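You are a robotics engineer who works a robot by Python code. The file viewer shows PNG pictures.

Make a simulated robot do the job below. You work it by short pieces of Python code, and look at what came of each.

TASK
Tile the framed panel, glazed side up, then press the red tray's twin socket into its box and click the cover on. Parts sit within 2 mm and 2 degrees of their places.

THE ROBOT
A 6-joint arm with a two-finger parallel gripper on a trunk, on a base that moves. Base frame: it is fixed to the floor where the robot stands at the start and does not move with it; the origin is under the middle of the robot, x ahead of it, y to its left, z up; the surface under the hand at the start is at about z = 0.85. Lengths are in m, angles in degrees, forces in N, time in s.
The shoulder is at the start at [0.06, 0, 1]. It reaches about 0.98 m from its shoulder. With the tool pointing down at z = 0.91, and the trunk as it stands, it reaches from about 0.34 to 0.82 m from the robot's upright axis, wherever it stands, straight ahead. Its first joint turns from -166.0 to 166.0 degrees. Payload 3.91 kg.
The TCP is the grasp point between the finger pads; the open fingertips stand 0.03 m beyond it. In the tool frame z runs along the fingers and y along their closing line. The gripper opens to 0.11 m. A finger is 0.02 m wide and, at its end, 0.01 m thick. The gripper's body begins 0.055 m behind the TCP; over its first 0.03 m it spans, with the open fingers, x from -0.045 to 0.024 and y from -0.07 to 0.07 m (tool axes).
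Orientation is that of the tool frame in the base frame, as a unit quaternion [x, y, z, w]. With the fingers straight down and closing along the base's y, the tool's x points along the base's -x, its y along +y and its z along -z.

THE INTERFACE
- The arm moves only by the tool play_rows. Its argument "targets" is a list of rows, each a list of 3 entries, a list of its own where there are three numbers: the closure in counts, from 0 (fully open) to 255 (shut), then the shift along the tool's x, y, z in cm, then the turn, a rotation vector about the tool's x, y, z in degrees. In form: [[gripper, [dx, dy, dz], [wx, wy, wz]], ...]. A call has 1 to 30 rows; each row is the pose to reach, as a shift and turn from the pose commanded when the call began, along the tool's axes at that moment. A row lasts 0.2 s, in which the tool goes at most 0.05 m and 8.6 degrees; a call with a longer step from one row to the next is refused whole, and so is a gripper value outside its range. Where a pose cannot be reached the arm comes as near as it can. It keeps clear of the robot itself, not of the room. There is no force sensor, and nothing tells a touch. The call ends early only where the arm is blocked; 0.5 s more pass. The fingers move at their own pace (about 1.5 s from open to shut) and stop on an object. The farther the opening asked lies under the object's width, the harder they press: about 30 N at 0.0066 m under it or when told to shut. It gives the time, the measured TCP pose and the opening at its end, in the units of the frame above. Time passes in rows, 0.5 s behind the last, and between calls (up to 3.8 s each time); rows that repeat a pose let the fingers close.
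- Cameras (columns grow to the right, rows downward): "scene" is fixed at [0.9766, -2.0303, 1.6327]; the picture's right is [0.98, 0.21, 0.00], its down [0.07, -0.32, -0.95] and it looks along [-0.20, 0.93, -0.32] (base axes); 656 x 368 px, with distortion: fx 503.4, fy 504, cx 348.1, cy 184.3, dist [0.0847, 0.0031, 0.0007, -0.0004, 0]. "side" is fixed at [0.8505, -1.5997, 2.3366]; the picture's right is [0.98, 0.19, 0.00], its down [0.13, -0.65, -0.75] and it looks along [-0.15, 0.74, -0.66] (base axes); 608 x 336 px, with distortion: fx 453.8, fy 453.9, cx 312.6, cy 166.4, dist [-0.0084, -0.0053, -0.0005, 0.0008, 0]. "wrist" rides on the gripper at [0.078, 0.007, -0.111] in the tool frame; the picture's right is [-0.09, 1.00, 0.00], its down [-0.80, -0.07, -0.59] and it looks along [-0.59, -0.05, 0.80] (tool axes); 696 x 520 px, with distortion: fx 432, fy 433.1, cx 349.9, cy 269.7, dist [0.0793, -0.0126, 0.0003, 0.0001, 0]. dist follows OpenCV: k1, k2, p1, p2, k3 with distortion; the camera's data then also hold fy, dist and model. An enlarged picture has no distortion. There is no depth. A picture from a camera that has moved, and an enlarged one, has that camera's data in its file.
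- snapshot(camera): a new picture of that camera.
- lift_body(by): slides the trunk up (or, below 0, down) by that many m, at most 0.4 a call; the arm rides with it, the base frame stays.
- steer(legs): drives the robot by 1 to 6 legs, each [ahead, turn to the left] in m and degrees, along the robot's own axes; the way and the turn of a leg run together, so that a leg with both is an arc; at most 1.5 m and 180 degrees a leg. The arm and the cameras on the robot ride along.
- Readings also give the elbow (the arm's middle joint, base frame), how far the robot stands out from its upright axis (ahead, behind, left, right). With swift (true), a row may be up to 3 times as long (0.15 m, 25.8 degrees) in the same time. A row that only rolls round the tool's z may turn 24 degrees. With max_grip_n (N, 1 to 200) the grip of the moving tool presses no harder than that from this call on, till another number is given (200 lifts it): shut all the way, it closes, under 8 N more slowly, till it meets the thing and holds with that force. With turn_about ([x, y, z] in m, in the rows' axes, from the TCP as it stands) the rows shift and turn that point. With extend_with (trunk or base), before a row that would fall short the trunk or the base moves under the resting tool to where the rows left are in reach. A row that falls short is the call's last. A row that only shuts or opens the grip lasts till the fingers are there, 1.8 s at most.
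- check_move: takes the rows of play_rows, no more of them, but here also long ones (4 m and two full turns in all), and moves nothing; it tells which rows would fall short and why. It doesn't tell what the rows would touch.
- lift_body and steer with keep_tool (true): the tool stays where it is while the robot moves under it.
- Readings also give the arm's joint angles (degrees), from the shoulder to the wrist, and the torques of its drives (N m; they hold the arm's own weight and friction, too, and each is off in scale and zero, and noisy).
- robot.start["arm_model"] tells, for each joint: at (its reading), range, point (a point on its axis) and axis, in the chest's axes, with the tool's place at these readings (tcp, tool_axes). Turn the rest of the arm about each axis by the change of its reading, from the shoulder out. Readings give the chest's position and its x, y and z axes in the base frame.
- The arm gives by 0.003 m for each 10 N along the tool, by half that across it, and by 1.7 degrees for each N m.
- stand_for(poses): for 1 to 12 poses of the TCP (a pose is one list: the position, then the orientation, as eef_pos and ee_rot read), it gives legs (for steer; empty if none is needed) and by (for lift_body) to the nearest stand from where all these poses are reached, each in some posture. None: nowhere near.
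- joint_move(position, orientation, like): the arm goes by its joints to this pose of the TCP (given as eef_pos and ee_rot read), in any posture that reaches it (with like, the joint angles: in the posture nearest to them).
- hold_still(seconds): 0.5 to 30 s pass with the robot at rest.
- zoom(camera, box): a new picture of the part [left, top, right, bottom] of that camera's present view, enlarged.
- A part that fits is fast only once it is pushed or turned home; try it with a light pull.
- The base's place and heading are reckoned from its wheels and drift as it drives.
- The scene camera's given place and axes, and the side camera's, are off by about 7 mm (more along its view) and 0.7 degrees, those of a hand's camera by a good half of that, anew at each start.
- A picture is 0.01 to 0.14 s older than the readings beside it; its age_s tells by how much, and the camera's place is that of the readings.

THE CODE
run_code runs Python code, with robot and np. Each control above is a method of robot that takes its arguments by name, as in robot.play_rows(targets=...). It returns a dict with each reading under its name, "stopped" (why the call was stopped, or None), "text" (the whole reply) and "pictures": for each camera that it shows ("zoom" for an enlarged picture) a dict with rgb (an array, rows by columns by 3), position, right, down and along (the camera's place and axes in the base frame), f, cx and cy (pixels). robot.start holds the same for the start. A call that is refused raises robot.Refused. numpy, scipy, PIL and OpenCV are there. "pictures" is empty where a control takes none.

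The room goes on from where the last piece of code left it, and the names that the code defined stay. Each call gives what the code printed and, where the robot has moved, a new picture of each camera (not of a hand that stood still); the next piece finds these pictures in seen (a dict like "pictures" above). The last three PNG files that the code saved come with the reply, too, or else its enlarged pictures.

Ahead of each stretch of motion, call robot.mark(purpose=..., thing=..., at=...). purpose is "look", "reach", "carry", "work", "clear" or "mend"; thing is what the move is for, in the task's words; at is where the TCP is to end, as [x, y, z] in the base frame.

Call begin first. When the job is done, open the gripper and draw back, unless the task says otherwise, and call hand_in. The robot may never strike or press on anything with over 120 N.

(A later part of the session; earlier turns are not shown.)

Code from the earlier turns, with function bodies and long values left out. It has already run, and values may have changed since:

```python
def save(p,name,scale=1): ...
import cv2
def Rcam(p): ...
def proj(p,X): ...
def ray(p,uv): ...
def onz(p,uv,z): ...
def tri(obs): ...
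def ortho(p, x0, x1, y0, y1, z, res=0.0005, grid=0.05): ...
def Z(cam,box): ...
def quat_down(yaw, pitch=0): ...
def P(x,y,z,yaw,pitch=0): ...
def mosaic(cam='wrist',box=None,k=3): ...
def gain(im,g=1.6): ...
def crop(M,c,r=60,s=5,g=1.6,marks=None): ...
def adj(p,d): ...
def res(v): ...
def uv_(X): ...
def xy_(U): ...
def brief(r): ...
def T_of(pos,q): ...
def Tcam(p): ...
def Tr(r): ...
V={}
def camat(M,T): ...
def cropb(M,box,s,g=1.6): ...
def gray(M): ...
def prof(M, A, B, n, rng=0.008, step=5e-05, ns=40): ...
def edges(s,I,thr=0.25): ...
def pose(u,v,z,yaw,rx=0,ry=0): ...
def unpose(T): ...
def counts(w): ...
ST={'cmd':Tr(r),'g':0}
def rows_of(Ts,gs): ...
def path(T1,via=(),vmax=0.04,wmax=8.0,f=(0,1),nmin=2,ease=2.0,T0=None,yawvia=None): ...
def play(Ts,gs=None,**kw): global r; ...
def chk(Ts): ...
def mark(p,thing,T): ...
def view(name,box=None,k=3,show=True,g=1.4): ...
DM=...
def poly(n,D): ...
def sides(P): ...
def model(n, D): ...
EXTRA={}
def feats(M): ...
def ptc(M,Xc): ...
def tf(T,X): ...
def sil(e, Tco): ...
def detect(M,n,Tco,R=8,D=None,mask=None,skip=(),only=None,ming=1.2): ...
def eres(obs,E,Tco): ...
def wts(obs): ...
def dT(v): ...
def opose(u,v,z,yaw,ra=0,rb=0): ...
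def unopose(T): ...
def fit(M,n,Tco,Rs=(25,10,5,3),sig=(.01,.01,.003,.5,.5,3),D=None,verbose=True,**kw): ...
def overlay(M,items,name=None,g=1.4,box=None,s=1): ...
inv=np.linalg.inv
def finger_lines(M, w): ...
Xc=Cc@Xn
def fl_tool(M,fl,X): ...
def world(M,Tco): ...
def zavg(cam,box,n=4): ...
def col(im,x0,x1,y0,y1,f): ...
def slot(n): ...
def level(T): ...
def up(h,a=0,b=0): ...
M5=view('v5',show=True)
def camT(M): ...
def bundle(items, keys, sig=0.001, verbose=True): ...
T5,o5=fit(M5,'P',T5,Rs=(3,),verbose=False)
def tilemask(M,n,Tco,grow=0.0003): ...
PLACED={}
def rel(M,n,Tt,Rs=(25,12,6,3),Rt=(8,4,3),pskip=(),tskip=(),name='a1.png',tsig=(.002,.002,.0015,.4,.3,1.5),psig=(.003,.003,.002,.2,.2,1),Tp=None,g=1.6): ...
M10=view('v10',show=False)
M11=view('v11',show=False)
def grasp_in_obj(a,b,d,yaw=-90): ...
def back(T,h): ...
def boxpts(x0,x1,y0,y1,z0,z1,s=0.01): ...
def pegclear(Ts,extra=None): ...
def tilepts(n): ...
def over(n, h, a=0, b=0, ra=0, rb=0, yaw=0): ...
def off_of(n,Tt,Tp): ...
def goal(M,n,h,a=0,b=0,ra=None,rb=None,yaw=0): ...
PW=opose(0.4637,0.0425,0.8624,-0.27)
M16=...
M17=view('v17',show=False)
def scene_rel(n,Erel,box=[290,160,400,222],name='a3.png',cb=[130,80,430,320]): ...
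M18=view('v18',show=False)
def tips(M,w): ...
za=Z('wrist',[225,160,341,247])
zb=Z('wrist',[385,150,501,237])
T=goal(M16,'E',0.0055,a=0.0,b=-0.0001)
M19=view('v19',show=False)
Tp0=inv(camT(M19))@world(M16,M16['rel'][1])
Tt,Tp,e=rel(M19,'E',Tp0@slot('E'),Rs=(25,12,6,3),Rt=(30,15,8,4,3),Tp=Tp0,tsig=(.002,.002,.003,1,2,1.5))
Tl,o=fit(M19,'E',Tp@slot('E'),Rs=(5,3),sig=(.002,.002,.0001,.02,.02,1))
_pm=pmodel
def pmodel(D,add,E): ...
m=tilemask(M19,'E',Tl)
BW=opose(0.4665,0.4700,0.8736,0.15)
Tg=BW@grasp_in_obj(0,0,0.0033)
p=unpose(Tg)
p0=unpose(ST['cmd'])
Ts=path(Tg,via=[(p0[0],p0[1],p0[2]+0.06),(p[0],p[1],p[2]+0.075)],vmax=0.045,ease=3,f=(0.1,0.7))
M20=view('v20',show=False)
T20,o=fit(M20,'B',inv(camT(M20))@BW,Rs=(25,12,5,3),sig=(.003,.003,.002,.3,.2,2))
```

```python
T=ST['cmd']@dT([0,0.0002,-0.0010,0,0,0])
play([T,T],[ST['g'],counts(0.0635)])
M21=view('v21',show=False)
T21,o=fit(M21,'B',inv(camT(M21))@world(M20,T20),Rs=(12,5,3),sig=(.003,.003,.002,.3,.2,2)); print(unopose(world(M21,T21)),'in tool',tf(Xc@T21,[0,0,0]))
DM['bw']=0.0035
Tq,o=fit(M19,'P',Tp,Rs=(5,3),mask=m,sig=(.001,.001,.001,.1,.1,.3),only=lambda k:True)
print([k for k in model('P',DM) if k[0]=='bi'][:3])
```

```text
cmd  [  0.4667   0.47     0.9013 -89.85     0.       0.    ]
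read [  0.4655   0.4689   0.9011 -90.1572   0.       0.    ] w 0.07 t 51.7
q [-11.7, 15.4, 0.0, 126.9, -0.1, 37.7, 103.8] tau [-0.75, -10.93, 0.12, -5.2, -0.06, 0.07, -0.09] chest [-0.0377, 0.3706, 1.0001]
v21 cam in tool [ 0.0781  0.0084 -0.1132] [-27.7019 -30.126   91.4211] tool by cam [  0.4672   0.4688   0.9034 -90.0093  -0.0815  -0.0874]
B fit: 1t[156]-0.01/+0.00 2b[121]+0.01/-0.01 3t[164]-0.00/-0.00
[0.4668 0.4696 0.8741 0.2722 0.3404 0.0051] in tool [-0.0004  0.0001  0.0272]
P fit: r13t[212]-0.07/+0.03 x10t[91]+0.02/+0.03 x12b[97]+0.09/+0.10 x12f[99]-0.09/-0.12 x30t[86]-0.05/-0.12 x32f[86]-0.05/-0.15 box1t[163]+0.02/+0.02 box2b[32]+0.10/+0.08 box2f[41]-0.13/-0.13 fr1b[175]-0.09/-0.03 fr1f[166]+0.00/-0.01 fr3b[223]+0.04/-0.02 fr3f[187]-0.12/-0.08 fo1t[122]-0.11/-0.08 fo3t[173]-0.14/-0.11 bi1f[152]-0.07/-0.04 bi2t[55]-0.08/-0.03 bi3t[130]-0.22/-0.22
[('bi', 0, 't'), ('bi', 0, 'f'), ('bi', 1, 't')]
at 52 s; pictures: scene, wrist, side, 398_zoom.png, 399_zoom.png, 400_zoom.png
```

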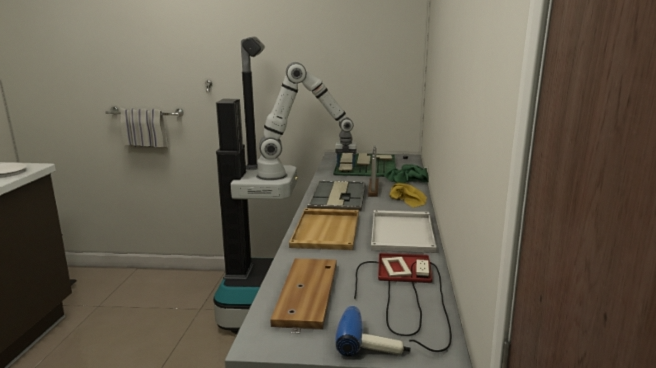

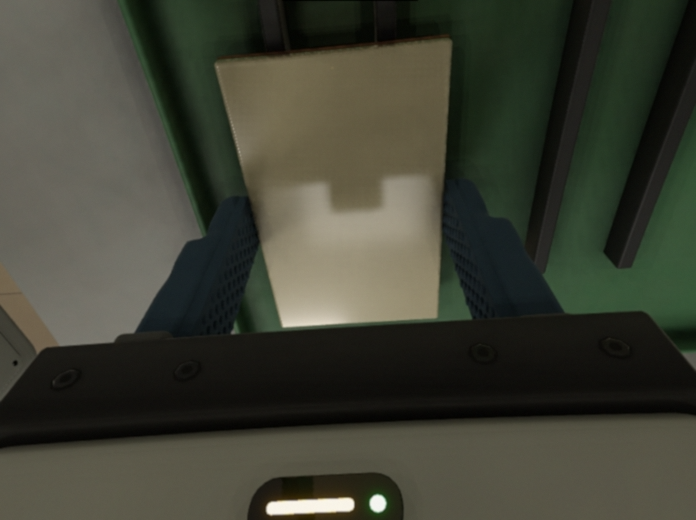

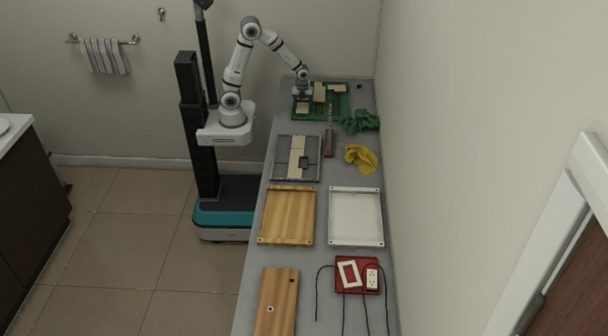

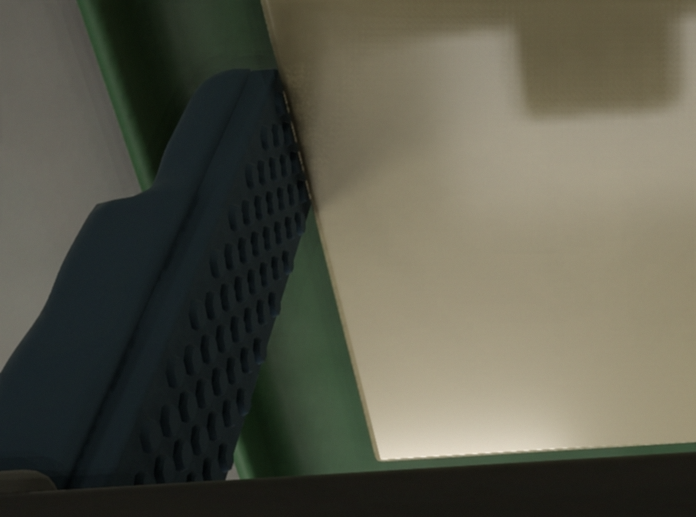

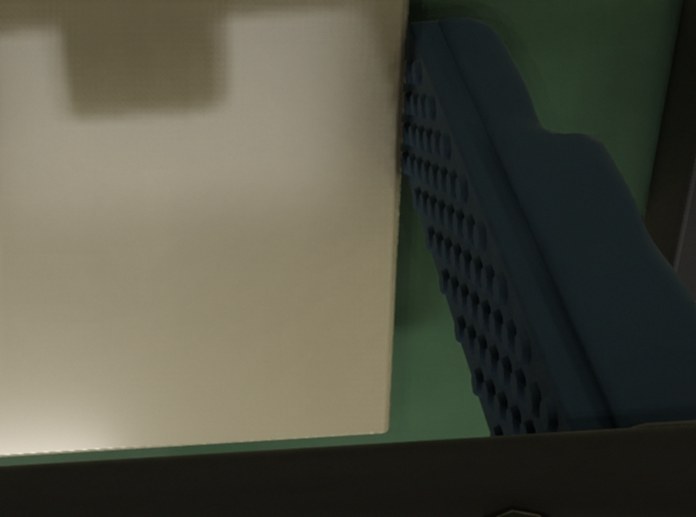

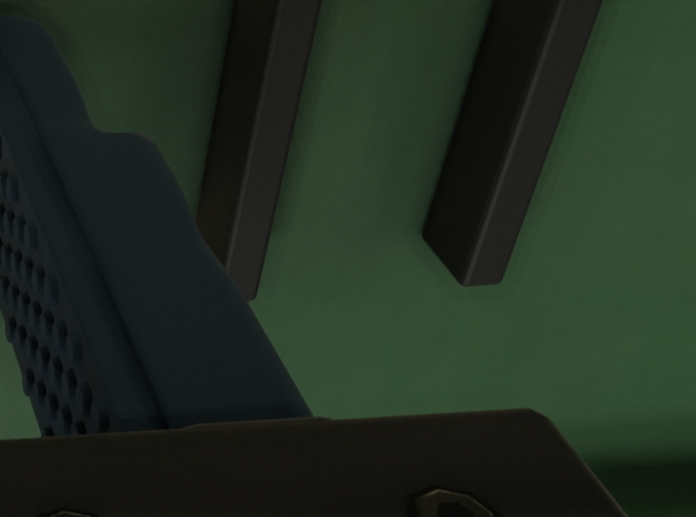

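```python
G=inv(ST['cmd'])@level(world(M21,T21))
mark('carry','plain half tile',PW@over('B',0.0045)@inv(G))
p0=unpose(ST['cmd']); T=pose(p0[0],p0[1],p0[2]+0.012,p0[3])
play(path(T,vmax=0.005,nmin=4,ease=2.5))
M22=view('v22',show=False)
T22,o=fit(M22,'B',T21,Rs=(12,5,3),sig=(.003,.003,.002,1,.3,2)); print(unopose(world(M22,T22)),'in tool',tf(Xc@T22,[0,0,0]))
overlay(M22,[('B',T22,o)],'a1.png',box=[400,0,1600,1010],s=0.7)
```

```text
cmd  [  0.4667   0.47     0.9133 -89.85     0.       0.    ]
read [  0.4668   0.4676   0.9119 -90.1572   0.       0.    ] w 0.0695 t 52.9
q [-11.6, 14.2, 0.0, 126.3, -0.1, 39.6, 103.7] tau [-0.35, -11.98, 0.26, -5.93, -0.08, -0.01, -0.09] chest [-0.0377, 0.3707, 1.0001]
v22 cam in tool [ 0.08    0.0076 -0.1127] [-27.7322 -30.1834  91.3594] tool by cam [  0.4678   0.4693   0.9138 -89.9668  -0.047   -0.1457]
B fit: 1t[159]-0.01/+0.01 2b[128]+0.02/-0.02 3t[181]-0.00/+0.00
[0.4668 0.4696 0.8862 0.2408 0.3638 0.0403] in tool [-0.0004  0.0001  0.0271]
at 53 s; pictures: scene, wrist, side, a1.png
```

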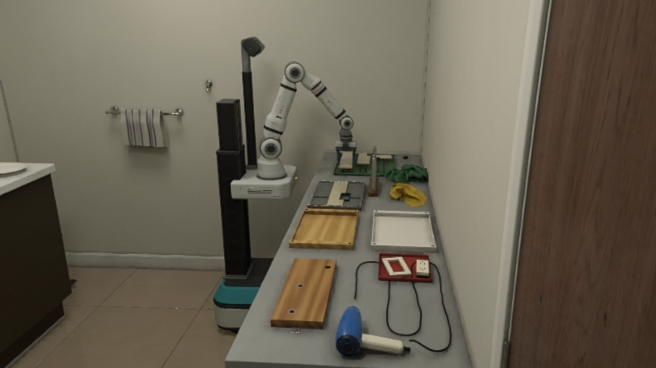

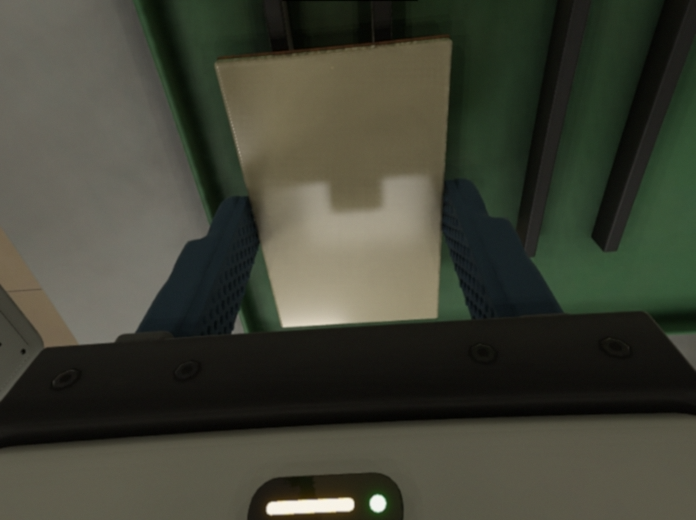

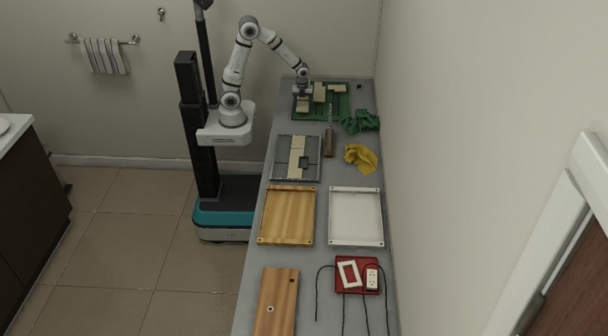

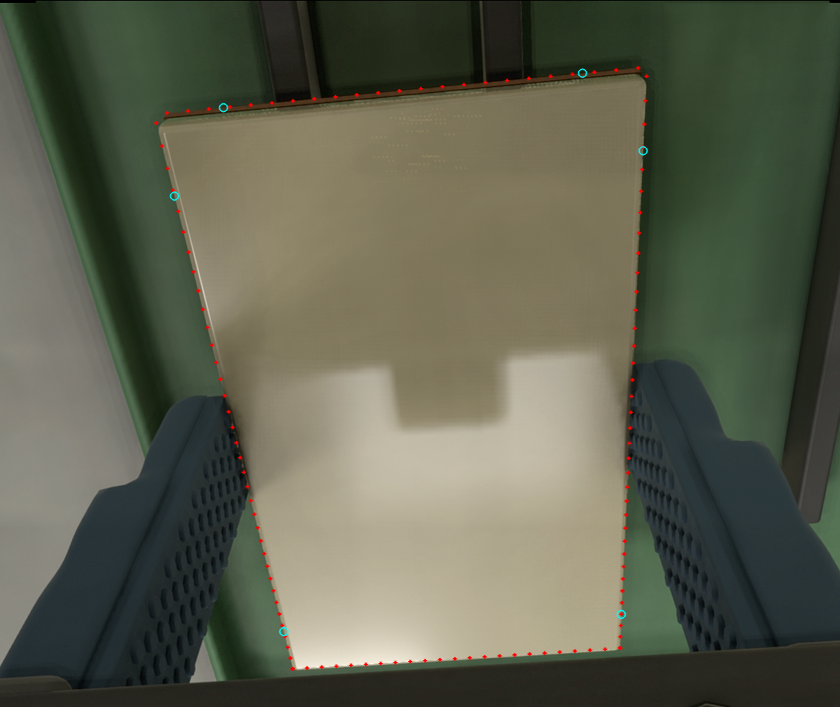

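```python
G=inv(ST['cmd'])@level(world(M22,T22))
PW=opose(0.4636,0.0425,0.8620,-0.28)
T=PW@over('B',0.0105,0.0006,0.0006)@inv(G); p=unpose(T); p0=unpose(ST['cmd']); print(p)
Ts=path(T,via=[(p0[0]-0.002,p0[1]-0.015,p0[2]+0.018),(p[0]+0.003,p[1]+0.02,p[2]+0.03)],vmax=0.036,ease=3.5)
print(pegclear(Ts).min(),np.array([tf(t@G,tilepts('B'))[:,2].min() for t in Ts]))
play(Ts)
M23=view('v23',show=False)
Tt,Tp,e=rel(M23,'B',T22); print(off_of('B',Tt,Tp))
```

```text
[  0.3906  -0.0682   0.9071 -90.3708   0.       0.    ]
112.0 [0.8815 0.8859 0.8899 0.8932 0.8954 0.8969 0.898  0.8988 0.8994 0.8998 0.8998 0.8994 0.8985 0.8968 0.894  0.8892 0.883  0.8761 0.8725]
cmd  [  0.3906  -0.0682   0.9071 -90.3708   0.       0.    ]
read [  0.391   -0.0691   0.9094 -90.1572   0.       0.    ] w 0.0695 t 57.2
q [56.8, 30.5, 0.0, 99.8, -0.1, 49.7, 35.3] tau [-0.69, -17.17, 0.26, -6.38, -0.08, -0.12, -0.08] chest [-0.0377, 0.3706, 1.0001]
v23 cam in tool [ 0.0779  0.0068 -0.1132] [-27.6845 -30.2435  91.4046] tool by cam [  0.3909  -0.0695   0.9118 -90.0315   0.002   -0.1478]
B fit: 1t[117]+0.02/-0.03 2b[128]-0.05/+0.05 3t[157]-0.00/-0.01
Pc fit: box0t[27]-0.05/-0.13 fr0b[32]-0.45/-0.40 fr0f[78]+0.08/+0.26 bi0f[24]-0.14/-0.04
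tile off its place: a,b,z mm [ 0.97 -0.29 10.75] ra,rb,yaw [ 0.33 -0.06  0.92] | in tool [-0.59  0.44 28.24] | panel [ 0.4651  0.0422  0.8604 -1.0405 -0.1198 -0.0097]
[ 0.9723 -0.2441 10.7517  0.3254 -0.0581  0.9205]
at 57 s; pictures: scene, wrist, side, a1.png
```

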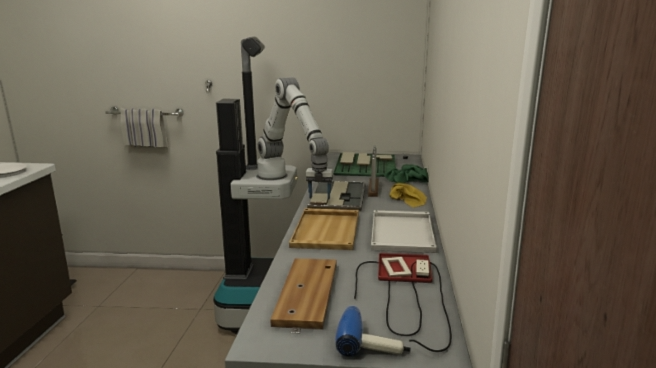

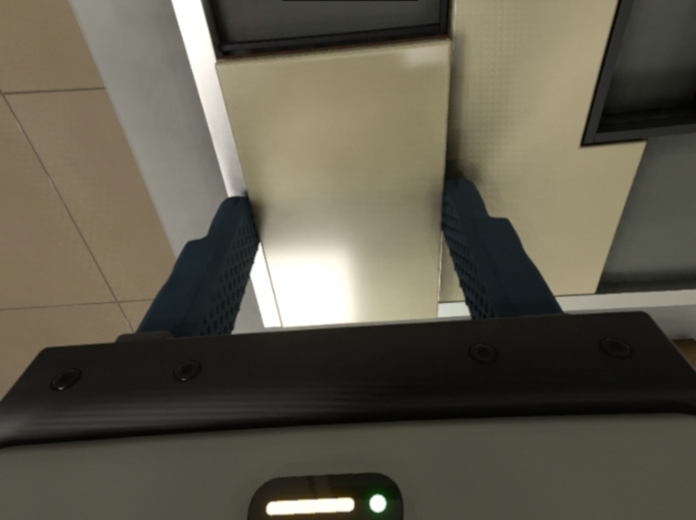

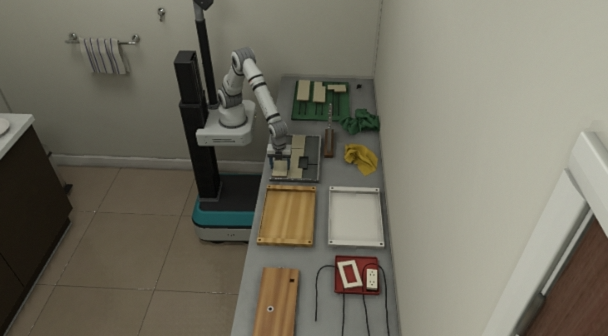

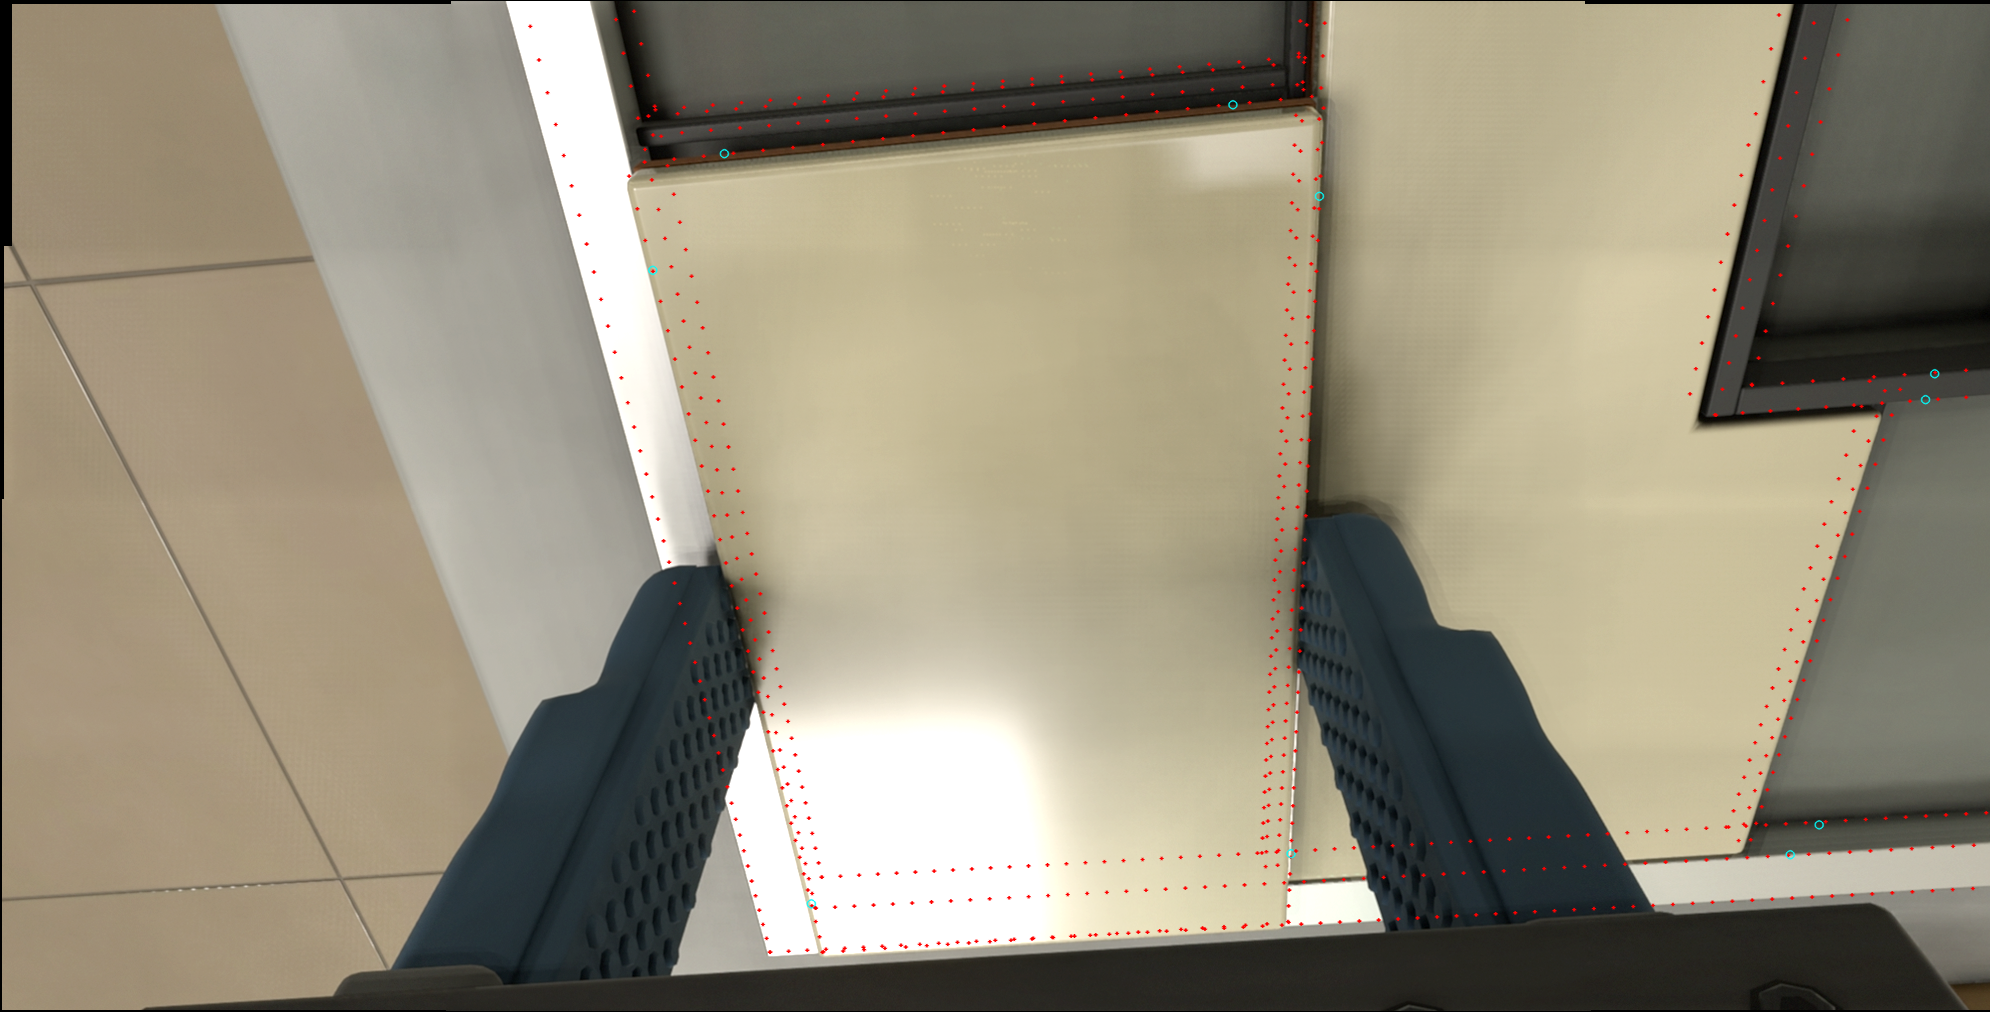

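```python
for k in ('v9','v10','v11','v16','v17','v18','v19'): print(k,unopose(Tcam(V[k])@V[k]['rel'][1]))
print('v5',unopose(Tcam(M5)@T5))
_pm2=pmodel
def pmodel(D,add,E):
    _pm2(D,add,E); w=D['fw']; Pa,Pb=D['Pa'],D['Pb']
    for i,(a,b,nn) in enumerate(sides([(-Pa-w,-Pb-w),(Pa+w,-Pb-w),(Pa+w,Pb+w),(-Pa-w,Pb+w)])):
        add(('fo',i,'f'),a-nn*.0001,b-nn*.0001,nn,D['fh']-.0001,0,1,'g',-1)
    return E
EXTRA['P']=pmodel
def coarse(M,n,Tco,mask=None,rng=(.002,.002,.002,.4),only=None):
    F=feats(M); bad=M['bad'] if mask is None else M['bad']|mask; Hh,Ww=bad.shape
    X=[];N=[];sg=[]
    for key,e in model(n,DM).items():
        if e[5]!='g' and n in('P','Pc'): continue
        if only is not None and not only(key): continue
        A,B,nn,facing=sil(e,Tco)
        if (e[4]==1 and not facing) or (e[4]==-1 and facing): continue
        Ln=np.linalg.norm(B-A); x=A[None]+(B-A)[None]*(np.arange(.002,Ln-.002,.002)/Ln)[:,None]; x=x[x[:,2]>.03]
        if len(x)<2: continue
        p=ptc(M,x); dv=p[-1]-p[0]; dv/=np.linalg.norm(dv); nv=np.array([dv[1],-dv[0]])
        if (ptc(M,x[len(x)//2]+nn*1e-4)-p[len(x)//2])@nv<0: nv=-nv
        ok=(p[:,0]>30)&(p[:,0]<Ww-30)&(p[:,1]>30)&(p[:,1]<Hh-30); x=x[ok];p=p[ok]
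        ok=~bad[p[:,1].astype(int),p[:,0].astype(int)]; x=x[ok]
        X+=list(tf(inv(Tco),x)); N+=[nv]*len(x); sg+=[e[6]]*len(x)
    X,N,sg=np.array(X),np.array(N),np.array(sg); L_=np.log(F['g']+12); best=np.zeros(6)
    for sig,steps,sc in((3.0,(11,11,7,5),1),(1.5,(7,7,7,5),.3),(1.0,(5,5,5,5),.1)):
        B_=cv2.GaussianBlur(L_,(0,0),sig); gx,gy=cv2.Sobel(B_,cv2.CV_32F,1,0)/8*sig,cv2.Sobel(B_,cv2.CV_32F,0,1)/8*sig; gx[bad]=0; gy[bad]=0
        c0=best.copy(); bs=-1e9
        ab=np.stack(np.meshgrid(*[np.linspace(-1,1,k)*r_*sc for k,r_ in zip(steps[:3],rng[:3])]),-1).reshape(-1,3)
        for yw in np.linspace(-1,1,steps[3])*np.radians(rng[3])*sc:
            Xr=tf(dT(np.r_[c0[:3],0,0,c0[5]+yw]),X)
            p=ptc(M,tf(Tco,(Xr[None]+ab[:,None]).reshape(-1,3))).round().astype(int); p[:,0]=p[:,0].clip(0,Ww-1); p[:,1]=p[:,1].clip(0,Hh-1)
            g=gx[p[:,1],p[:,0]].reshape(len(ab),-1)*N[:,0]+gy[p[:,1],p[:,0]].reshape(len(ab),-1)*N[:,1]
            s_=np.tanh(np.where(sg==0,np.abs(g),g*sg)/0.12).sum(1); j=s_.argmax()
            if s_[j]>bs: bs=s_[j]; best=np.r_[c0[:3]+ab[j],0,0,c0[5]+yw]
    return Tco@dT(best)
_model=model
def model(n,D):
    if n.endswith('*'):   # held tile: top edges of either polarity
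        return {k:(e[:5]+('g',0) if k[1]=='t' else e) for k,e in _model(n[0],D).items()}
    return _model(n,D)
PWC=Tcam(M16)@M16['rel'][1]
def rel(M,n,Tt,held=True,name='a1.png',Tp=None,g=1.5,Rt=None,tsig=None,rng=(.002,.002,.002,.4)):
    if Tp is None: Tp=inv(Tcam(M))@PWC
    if Tt is None: Tt=Tp@slot(n); held=False
    if held: Tt,ot=fit(M,n+'*',Tt,Rs=Rt or (2.5,2),sig=tsig or (.0001,.0001,.0002,.1,.05,.05))
    m=tilemask(M,n,Tt,0.0001 if held else 0.0004)
    for k,S in PLACED.items(): m|=tilemask(M,k,Tp@S,-0.0012)
    c=np.eye(4); c[:3,3]=slot(n)[:3,3]*[1,1,0]
    def pc(D,add,E):
        E={k:(e[0]-c[:3,3],e[1]-c[:3,3])+e[2:] for k,e in pmodel(D,add,E).items()}
        return E
    EXTRA['Pc']=pc
    Tpc=coarse(M,'Pc',Tp@c,m,rng); Tp=Tpc@inv(c)
    m=tilemask(M,n,Tt,0.0001 if held else 0.0004)
    for k,S in PLACED.items(): m|=tilemask(M,k,Tp@S,-0.0003)
    Tpc,op=fit(M,'Pc',Tpc,Rs=(3,2.5),sig=(.001,.001,.001,.12,.12,.3),mask=m); Tp=Tpc@inv(c)
    if not held: Tt,ot=fit(M,n,Tp@slot(n),Rs=Rt or (10,5,3),sig=tsig or (.001,.001,.002,.5,.2,.5))
    e=off_of(n,Tt,Tp)
    print('tile off its place: a,b,z mm',e[:3].round(2),'ra,rb,yaw',e[3:].round(2),'| in tool',((Xc@Tt)[:3,3]*1000).round(2),'\n panel(cmd)',unopose(world(M,Tp)),'panel(cam)',unopose(Tcam(M)@Tp))
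    if name: overlay(M,[(n,Tt,ot),('P',Tp,op)],name,g=g)
    M['rel']=(Tt,Tp,e); M['obs']=(ot,op); return Tt,Tp,e
Tt,Tp,e=rel(M23,'B',T22)
```

```text
v9 [ 0.4603  0.0395  0.8631 -0.6109  0.0842 -0.1537]
v10 [ 0.4621  0.0406  0.8625 -0.3929  0.145  -0.3791]
v11 [ 0.4609  0.0407  0.8629 -0.5584  0.0832 -0.3012]
v16 [ 0.4625  0.0401  0.8636 -0.447   0.0775 -0.06  ]
v17 [ 0.4629  0.04    0.8629 -0.4884  0.038  -0.2421]
v18 [ 0.463   0.0401  0.8629 -0.5038  0.0606 -0.1654]
v19 [ 0.4636  0.0399  0.8633 -0.4214  0.0296 -0.1093]
v5 [ 0.4618  0.0398  0.863  -0.5705 -0.011  -0.276 ]
B* fit: 1t[145]-0.03/+0.02 2b[128]+0.01/-0.03 3t[172]-0.01/-0.00
Pc fit: box0t[24]-0.08/-0.09 fr0b[48]-0.04/-0.04 fr0f[76]+0.03/+0.05 bi0f[21]-0.11/-0.08
tile off its place: a,b,z mm [-1.47  0.54 11.4 ] ra,rb,yaw [0.16 0.1  0.35] | in tool [-0.4   0.08 27.16] 
 panel(cmd) [ 0.4664  0.0421  0.8616 -0.6403  0.2099 -0.0526] panel(cam) [ 0.4655  0.0402  0.8631 -0.5709  0.0622 -0.052 ]
at 57 s; pictures: a1.png
```

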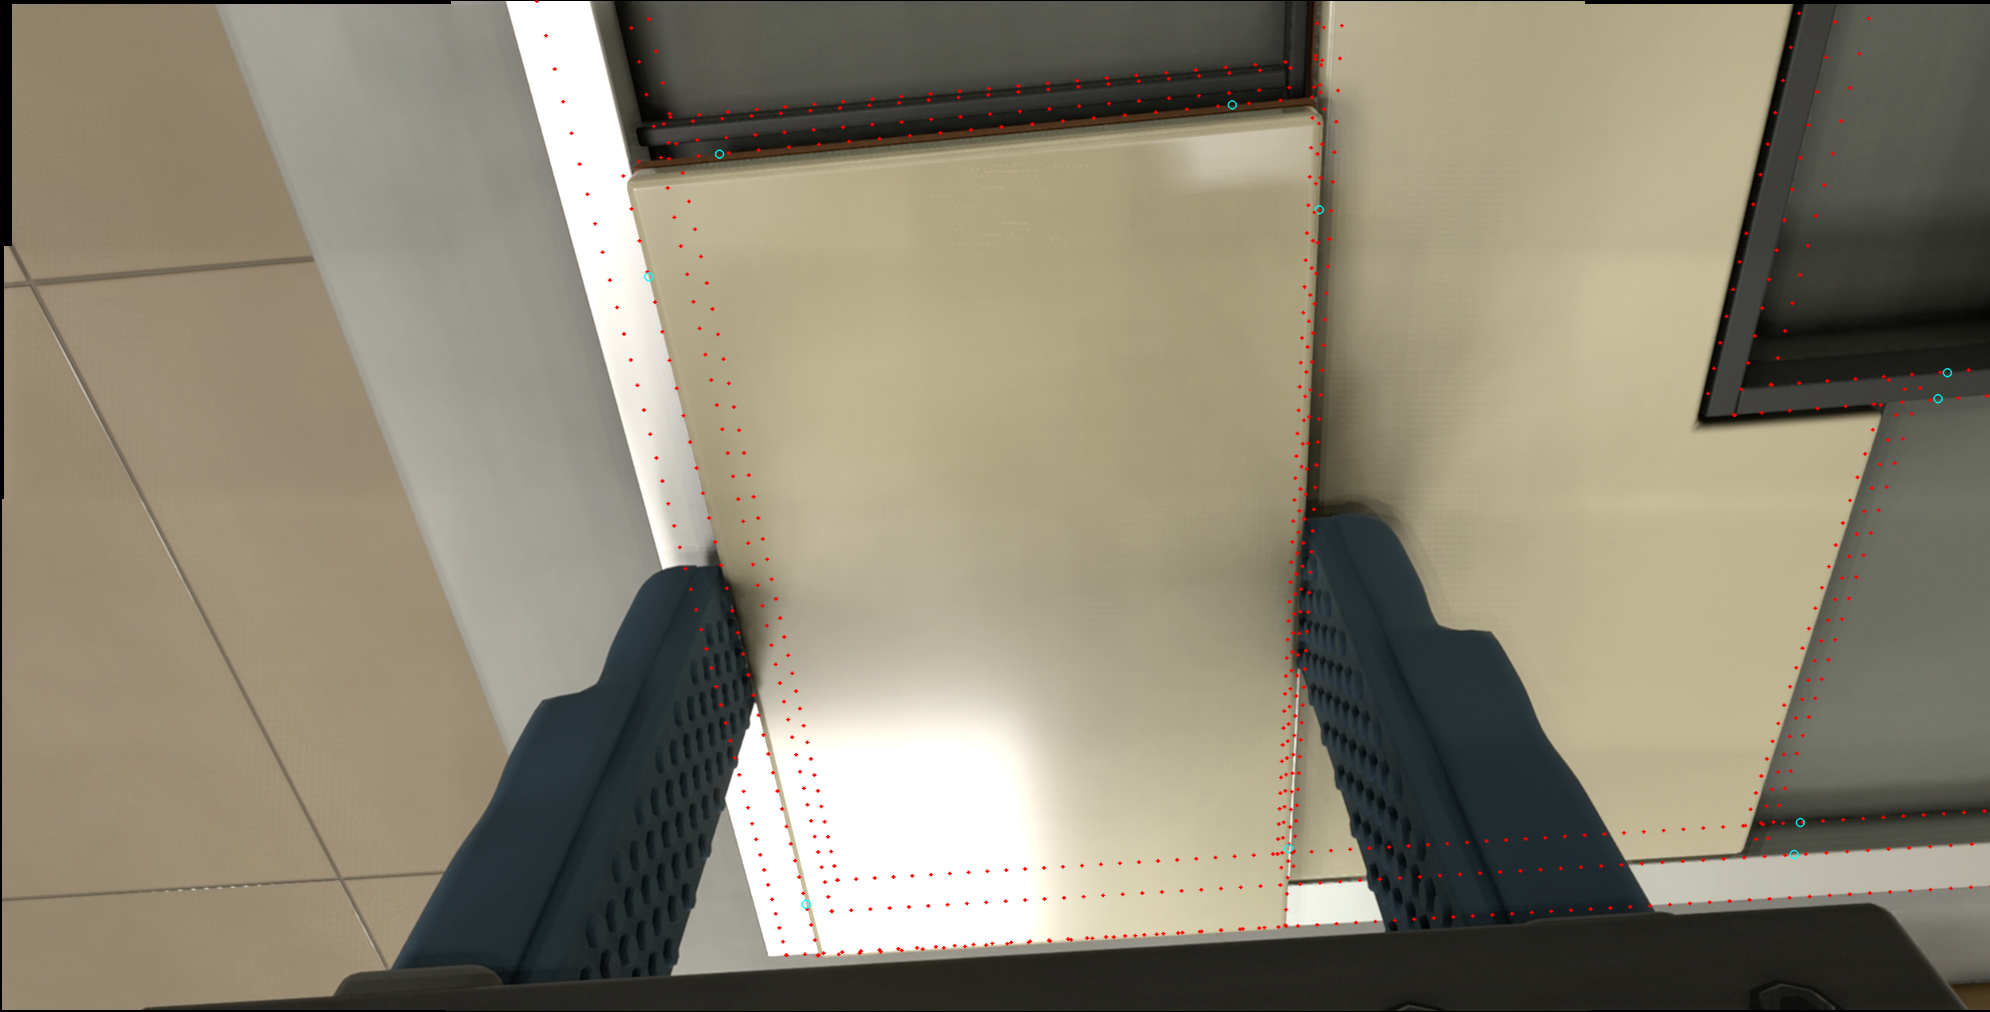

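```python
def clipz(Q,z=0.05):
    out=[]
    for i in range(len(Q)):
        a,b=Q[i],Q[(i+1)%len(Q)]
        if a[2]>=z: out.append(a)
        if (a[2]-z)*(b[2]-z)<0: out.append(a+(b-a)*(z-a[2])/(b[2]-a[2]))
    return np.array(out)
def tilemask(M,n,Tco,grow=0.0003):
    S=sides(poly(n,DM)); P_=np.array([S[i][0]+(S[i][2]+S[i-1][2])*grow for i in range(len(S))]); m=np.zeros(M['rgb'].shape[:2],np.uint8)
    faces=[np.c_[P_,np.zeros(len(P_))]]+[np.array([np.r_[a,0],np.r_[b,0],np.r_[b,-DM['t']],np.r_[a,-DM['t']]]) for a,b,_ in sides(P_)]
    for f_ in faces:
        Q=clipz(tf(Tco,f_))
        if len(Q)>2: cv2.fillPoly(m,[ptc(M,Q).round().astype(np.int32)],1)
    return m>0
Tt,Tp,e=rel(M23,'B',T22)
```

```text
B* fit: 1t[145]-0.03/+0.02 2b[128]+0.01/-0.03 3t[172]-0.01/-0.00
Pc fit: r13b[12]+0.04/+0.04 r13f[13]-0.02/-0.03 x12b[130]+0.16/+0.21 x12f[100]-0.03/-0.06 box0t[33]-0.10/-0.09 box3f[79]-0.01/-0.02 fr0b[49]-0.03/-0.03 fr0f[113]-0.05/+0.04 fr3b[26]-0.08/-0.07 fo3t[180]-0.13/-0.07 bi0f[61]-0.16/-0.07 bi3t[65]-0.01/-0.05
tile off its place: a,b,z mm [ 1.77  0.92 11.76] ra,rb,yaw [0.24 0.18 0.2 ] | in tool [-0.4   0.08 27.16] 
 panel(cmd) [ 0.4629  0.042   0.8612 -0.4952  0.1307 -0.1424] panel(cam) [ 0.462   0.04    0.8627 -0.4257 -0.017  -0.1414]
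at 57 s; pictures: a1.png
```

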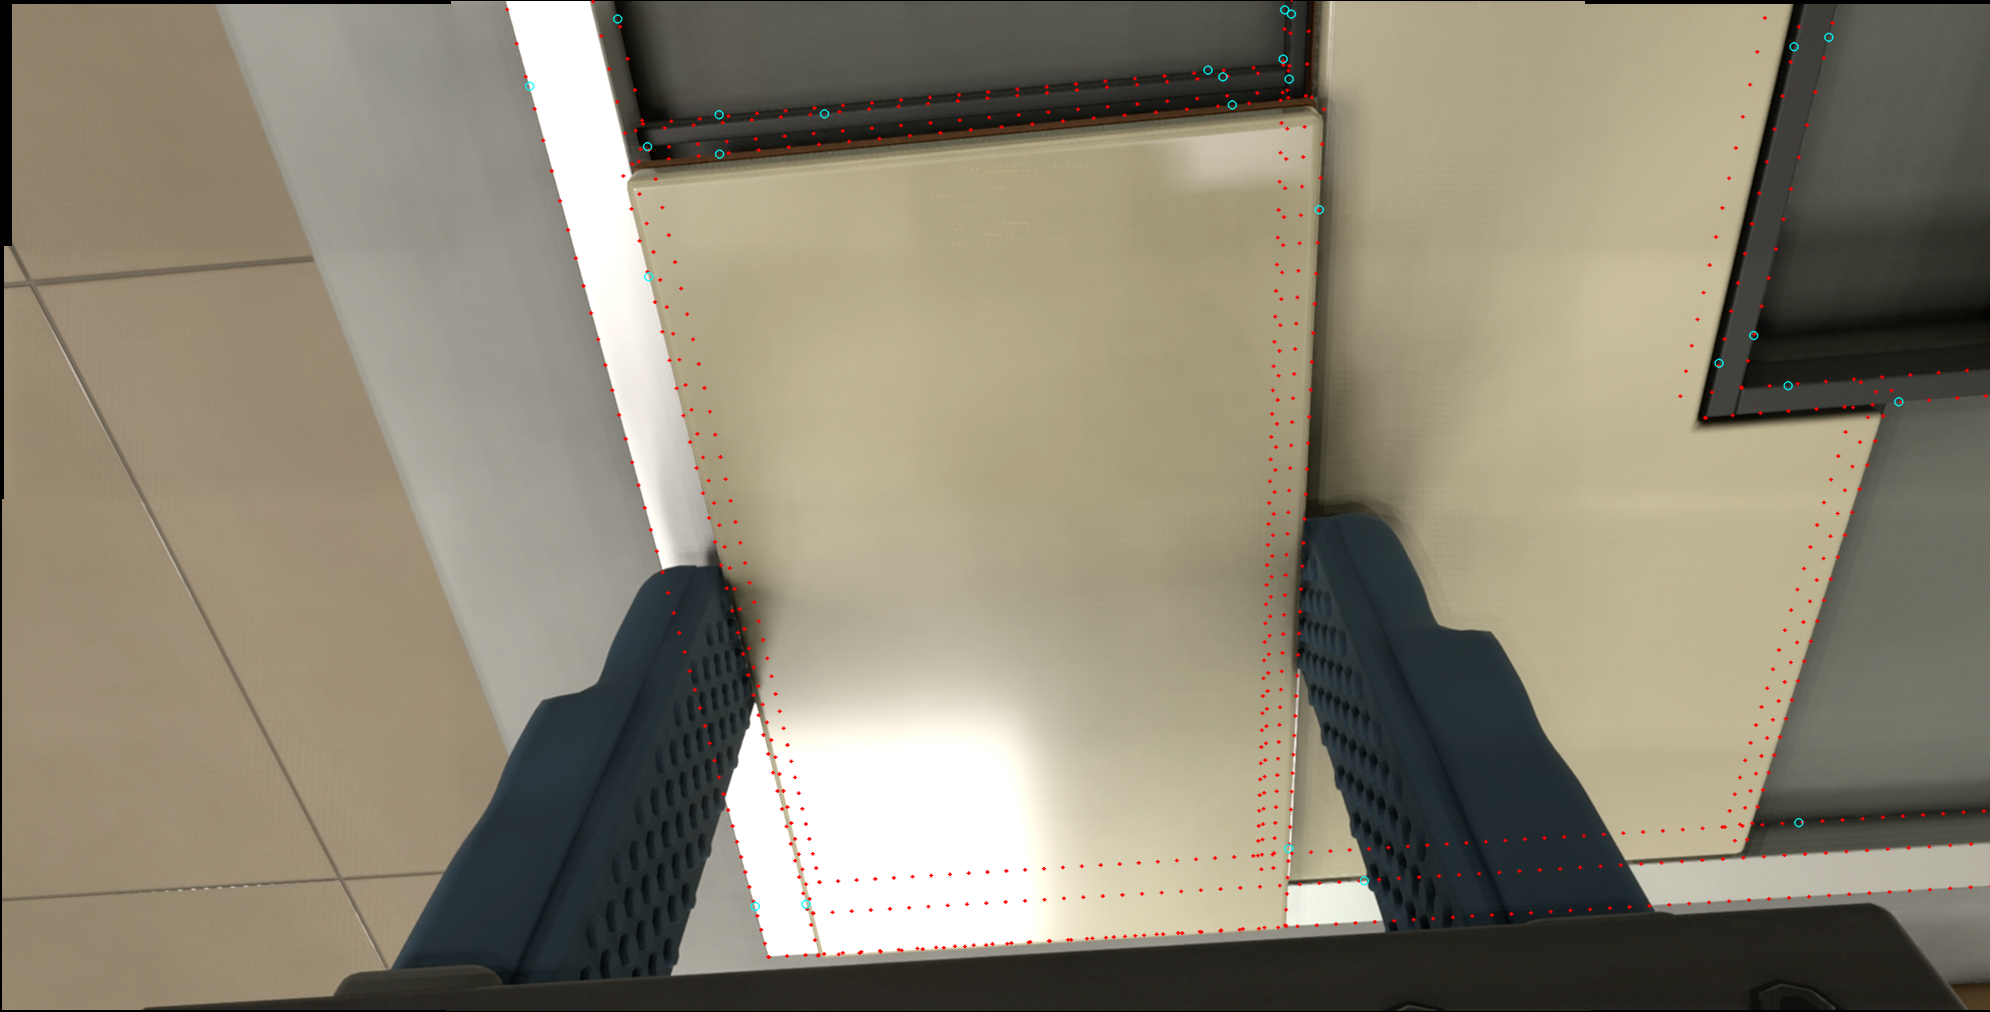

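```python
def tuck(M,n,h,sa,sb,bias=.0007,pre=.0007):
    e=M['rel'][2]; a0,b0,h0=e[:3]/1000
    way=[(h0-.2*(h0-h),.5*a0-.5*sa*bias,.5*b0-.5*sb*bias),(h0-.62*(h0-h),-sa*bias,-sb*bias),(h+.0004,-sa*bias*.8,-sb*bias*.8),(h,sa*pre*.4,sb*pre*.4),(h,sa*pre,sb*pre)]
    return [goal(M,n,h_,a_,b_,yaw=e[5]*k) for (h_,a_,b_),k in zip(way,(.5,0,0,0,0))]
Ts=tuck(M23,'B',0.0046,-1,-1); mark('carry','plain half tile',Ts[-1])
play(Ts)
M24=view('v24',show=False)
Tt,Tp,e=rel(M24,'B',Tt); print(tips(M24,.0695))
```

```text
cmd  [  0.3881  -0.0698   0.9    -90.5755   0.0009   0.0002]
read [  0.3893  -0.0708   0.9013 -90.5672   0.0751   0.0865] w 0.0695 t 58.5
q [57.1, 31.2, 0.0, 100.0, 0.0, 48.9, 35.2] tau [1.32, -16.7, 0.15, -6.73, -0.32, -0.53, -0.06] chest [-0.0377, 0.3708, 1.0002]
v24 cam in tool [ 0.079   0.0065 -0.1143] [-27.7445 -30.1212  91.4353] tool by cam [  0.3892  -0.07     0.9047 -90.4271  -0.0392  -0.0246]
B* fit: 1t[160]+0.04/-0.01 2b[125]-0.00/-0.02 3t[167]-0.01/+0.01
Pc fit: r13b[12]+0.05/+0.06 r13f[15]-0.01/-0.01 x10t[100]-0.05/-0.07 x12b[127]+0.09/+0.11 x12f[129]-0.09/-0.18 box0t[20]-0.09/-0.11 box3f[77]-0.01/-0.04 fr0b[40]-0.13/+0.01 fr0f[86]-0.02/+0.05 fr3b[25]-0.11/-0.10 fo3t[177]-0.11/-0.10 bi0f[46]-0.19/-0.11 bi3t[65]-0.03/-0.04
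tile off its place: a,b,z mm [-0.36 -0.3   4.26] ra,rb,yaw [ 0.26  0.22 -0.15] | in tool [-0.43  0.11 27.1 ] 
 panel(cmd) [ 0.4622  0.0417  0.8615 -0.3309  0.0918 -0.183 ] panel(cam) [ 0.4626  0.0407  0.8635 -0.4525  0.067  -0.2231]
[[-109.2  -111.75    8.97]
 [-118.2  -111.71    9.  ]
 [ -37.7  -112.06    8.74]
 [ -28.7  -112.1     8.71]]
at 59 s; pictures: scene, wrist, side, a1.png
```

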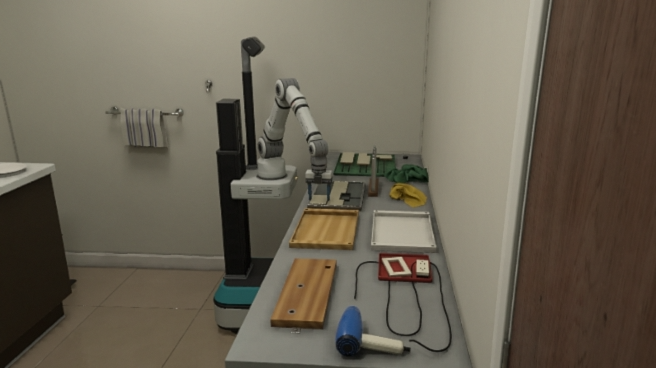

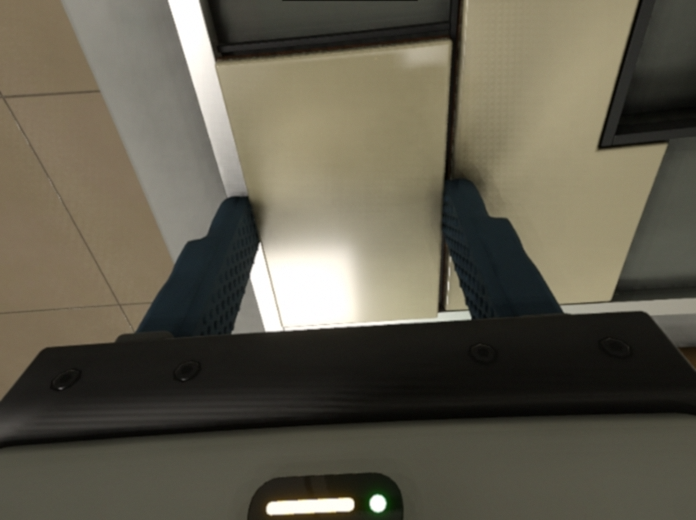

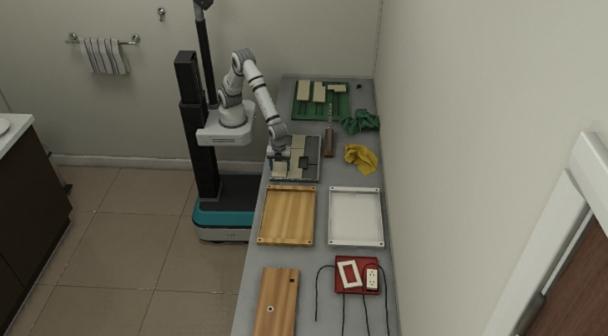

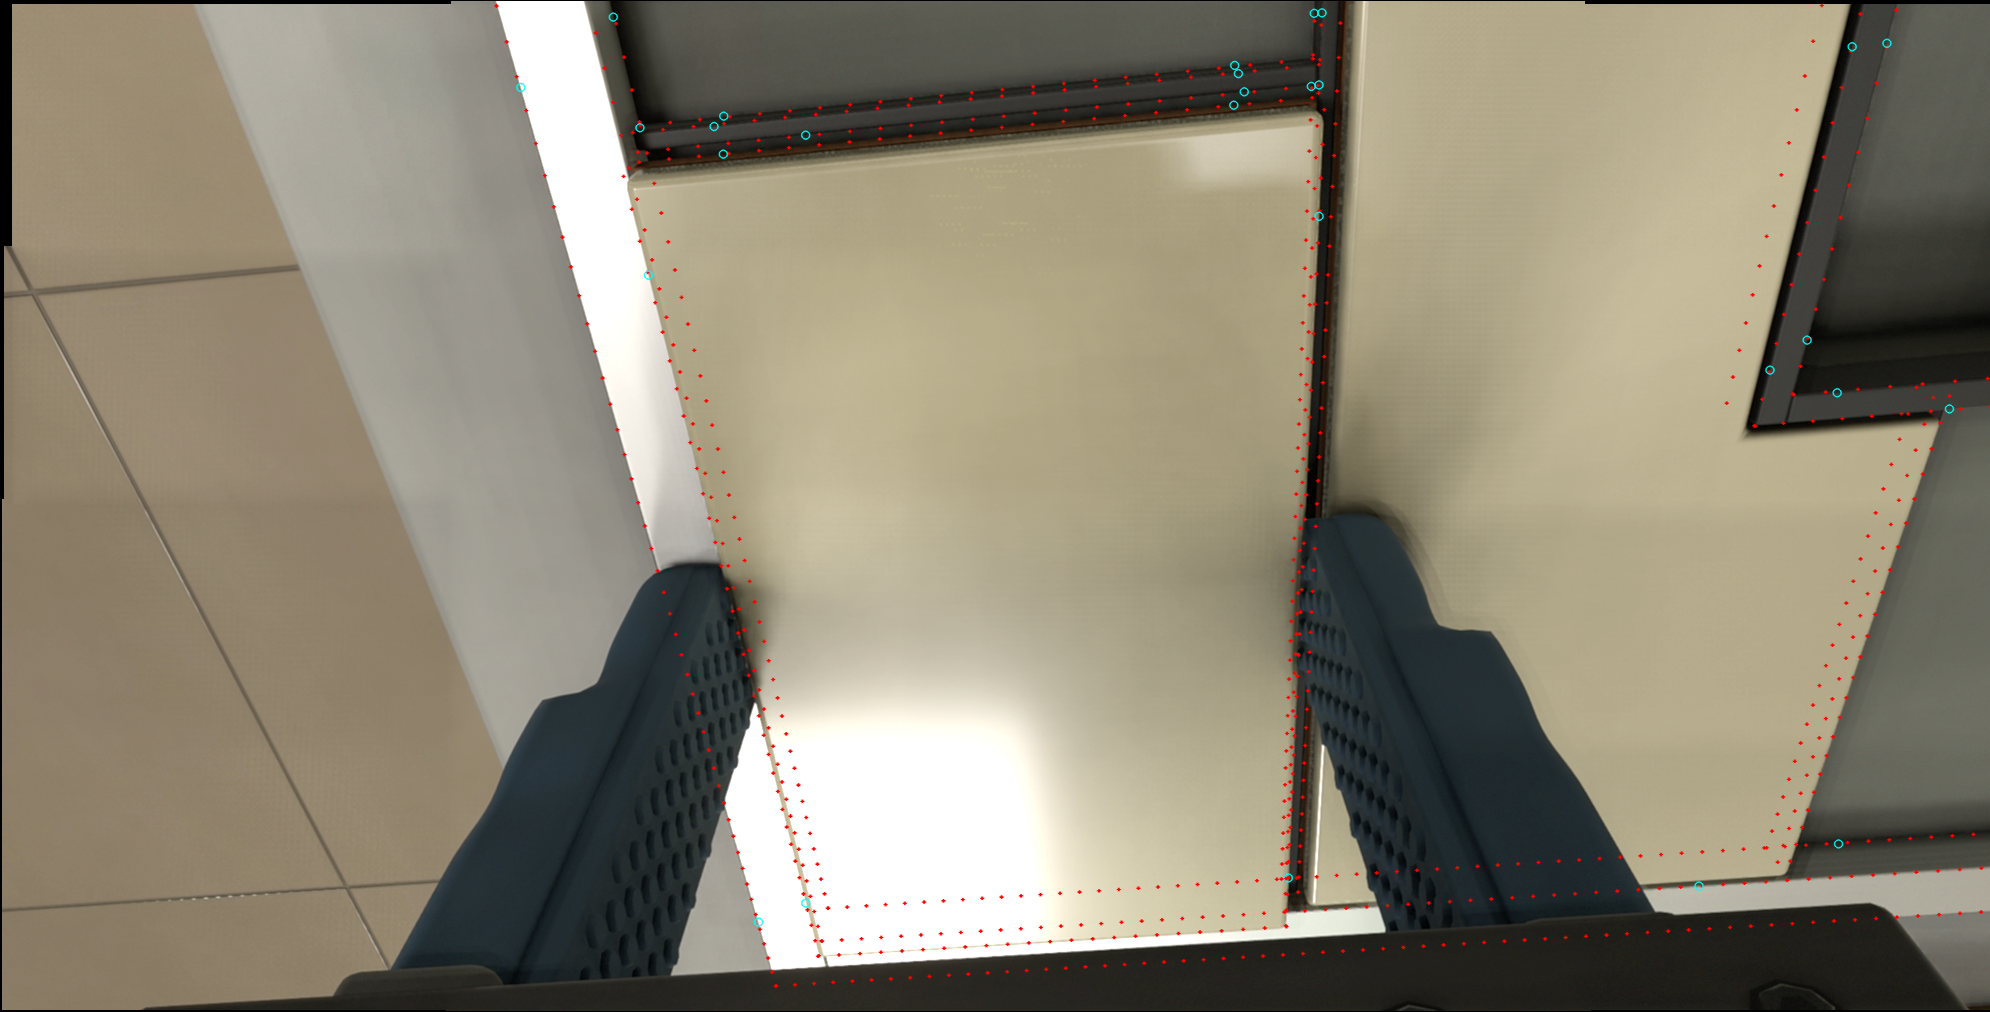

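```python
mark('clear','plain half tile',ST['cmd'])
play([ST['cmd']],counts(0.086))
M25=view('v25',show=False)
Tt,Tp,e=rel(M25,'B',None)
z,Tps=scene_rel('B',inv(Tp)@Tt,cb=[60,80,360,320])
```

```text
cmd  [  0.3881  -0.0698   0.9    -90.5755   0.0009   0.0002]
read [  0.3868  -0.0724   0.9017 -90.5672  -0.0113   0.1616] w 0.0863 t 59.3
q [57.3, 31.2, 0.0, 100.0, 0.0, 48.8, 35.0] tau [-0.49, -16.13, 0.03, -6.0, -0.16, -0.12, -0.07] chest [-0.0378, 0.3706, 1.0002]
v25 cam in tool [ 0.0786  0.0074 -0.1136] [-27.826  -30.1728  91.4062] tool by cam [  0.3877  -0.0723   0.9045 -90.4085  -0.1354  -0.0358]
Pc fit: r13b[8]+0.07/+0.05 r13f[10]+0.01/+0.02 x12b[128]+0.18/+0.22 x12f[131]-0.01/-0.07 box0t[17]-0.11/-0.13 box3f[76]-0.01/-0.03 fr0b[49]-0.03/-0.00 fr0f[98]-0.03/+0.02 fr3b[20]-0.09/-0.09 fo3t[231]-0.12/-0.08 bi0f[43]-0.15/-0.08 bi3t[62]-0.03/-0.04
B fit: 0t[129]+0.00/+0.08 1t[207]-0.18/-0.00 2b[122]+0.03/+0.01 3t[147]+0.00/-0.48
tile off its place: a,b,z mm [-0.05 -0.4  -0.8 ] ra,rb,yaw [-0.54 -0.16 -0.06] | in tool [ 0.74  1.58 32.1 ] 
 panel(cmd) [ 0.4636  0.0428  0.8614 -0.4008  0.0602 -0.0725] panel(cam) [ 0.4624  0.0394  0.8632 -0.5038  0.0244 -0.2088]
at 59 s; pictures: scene, wrist, side, a1.png, a3.png
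```

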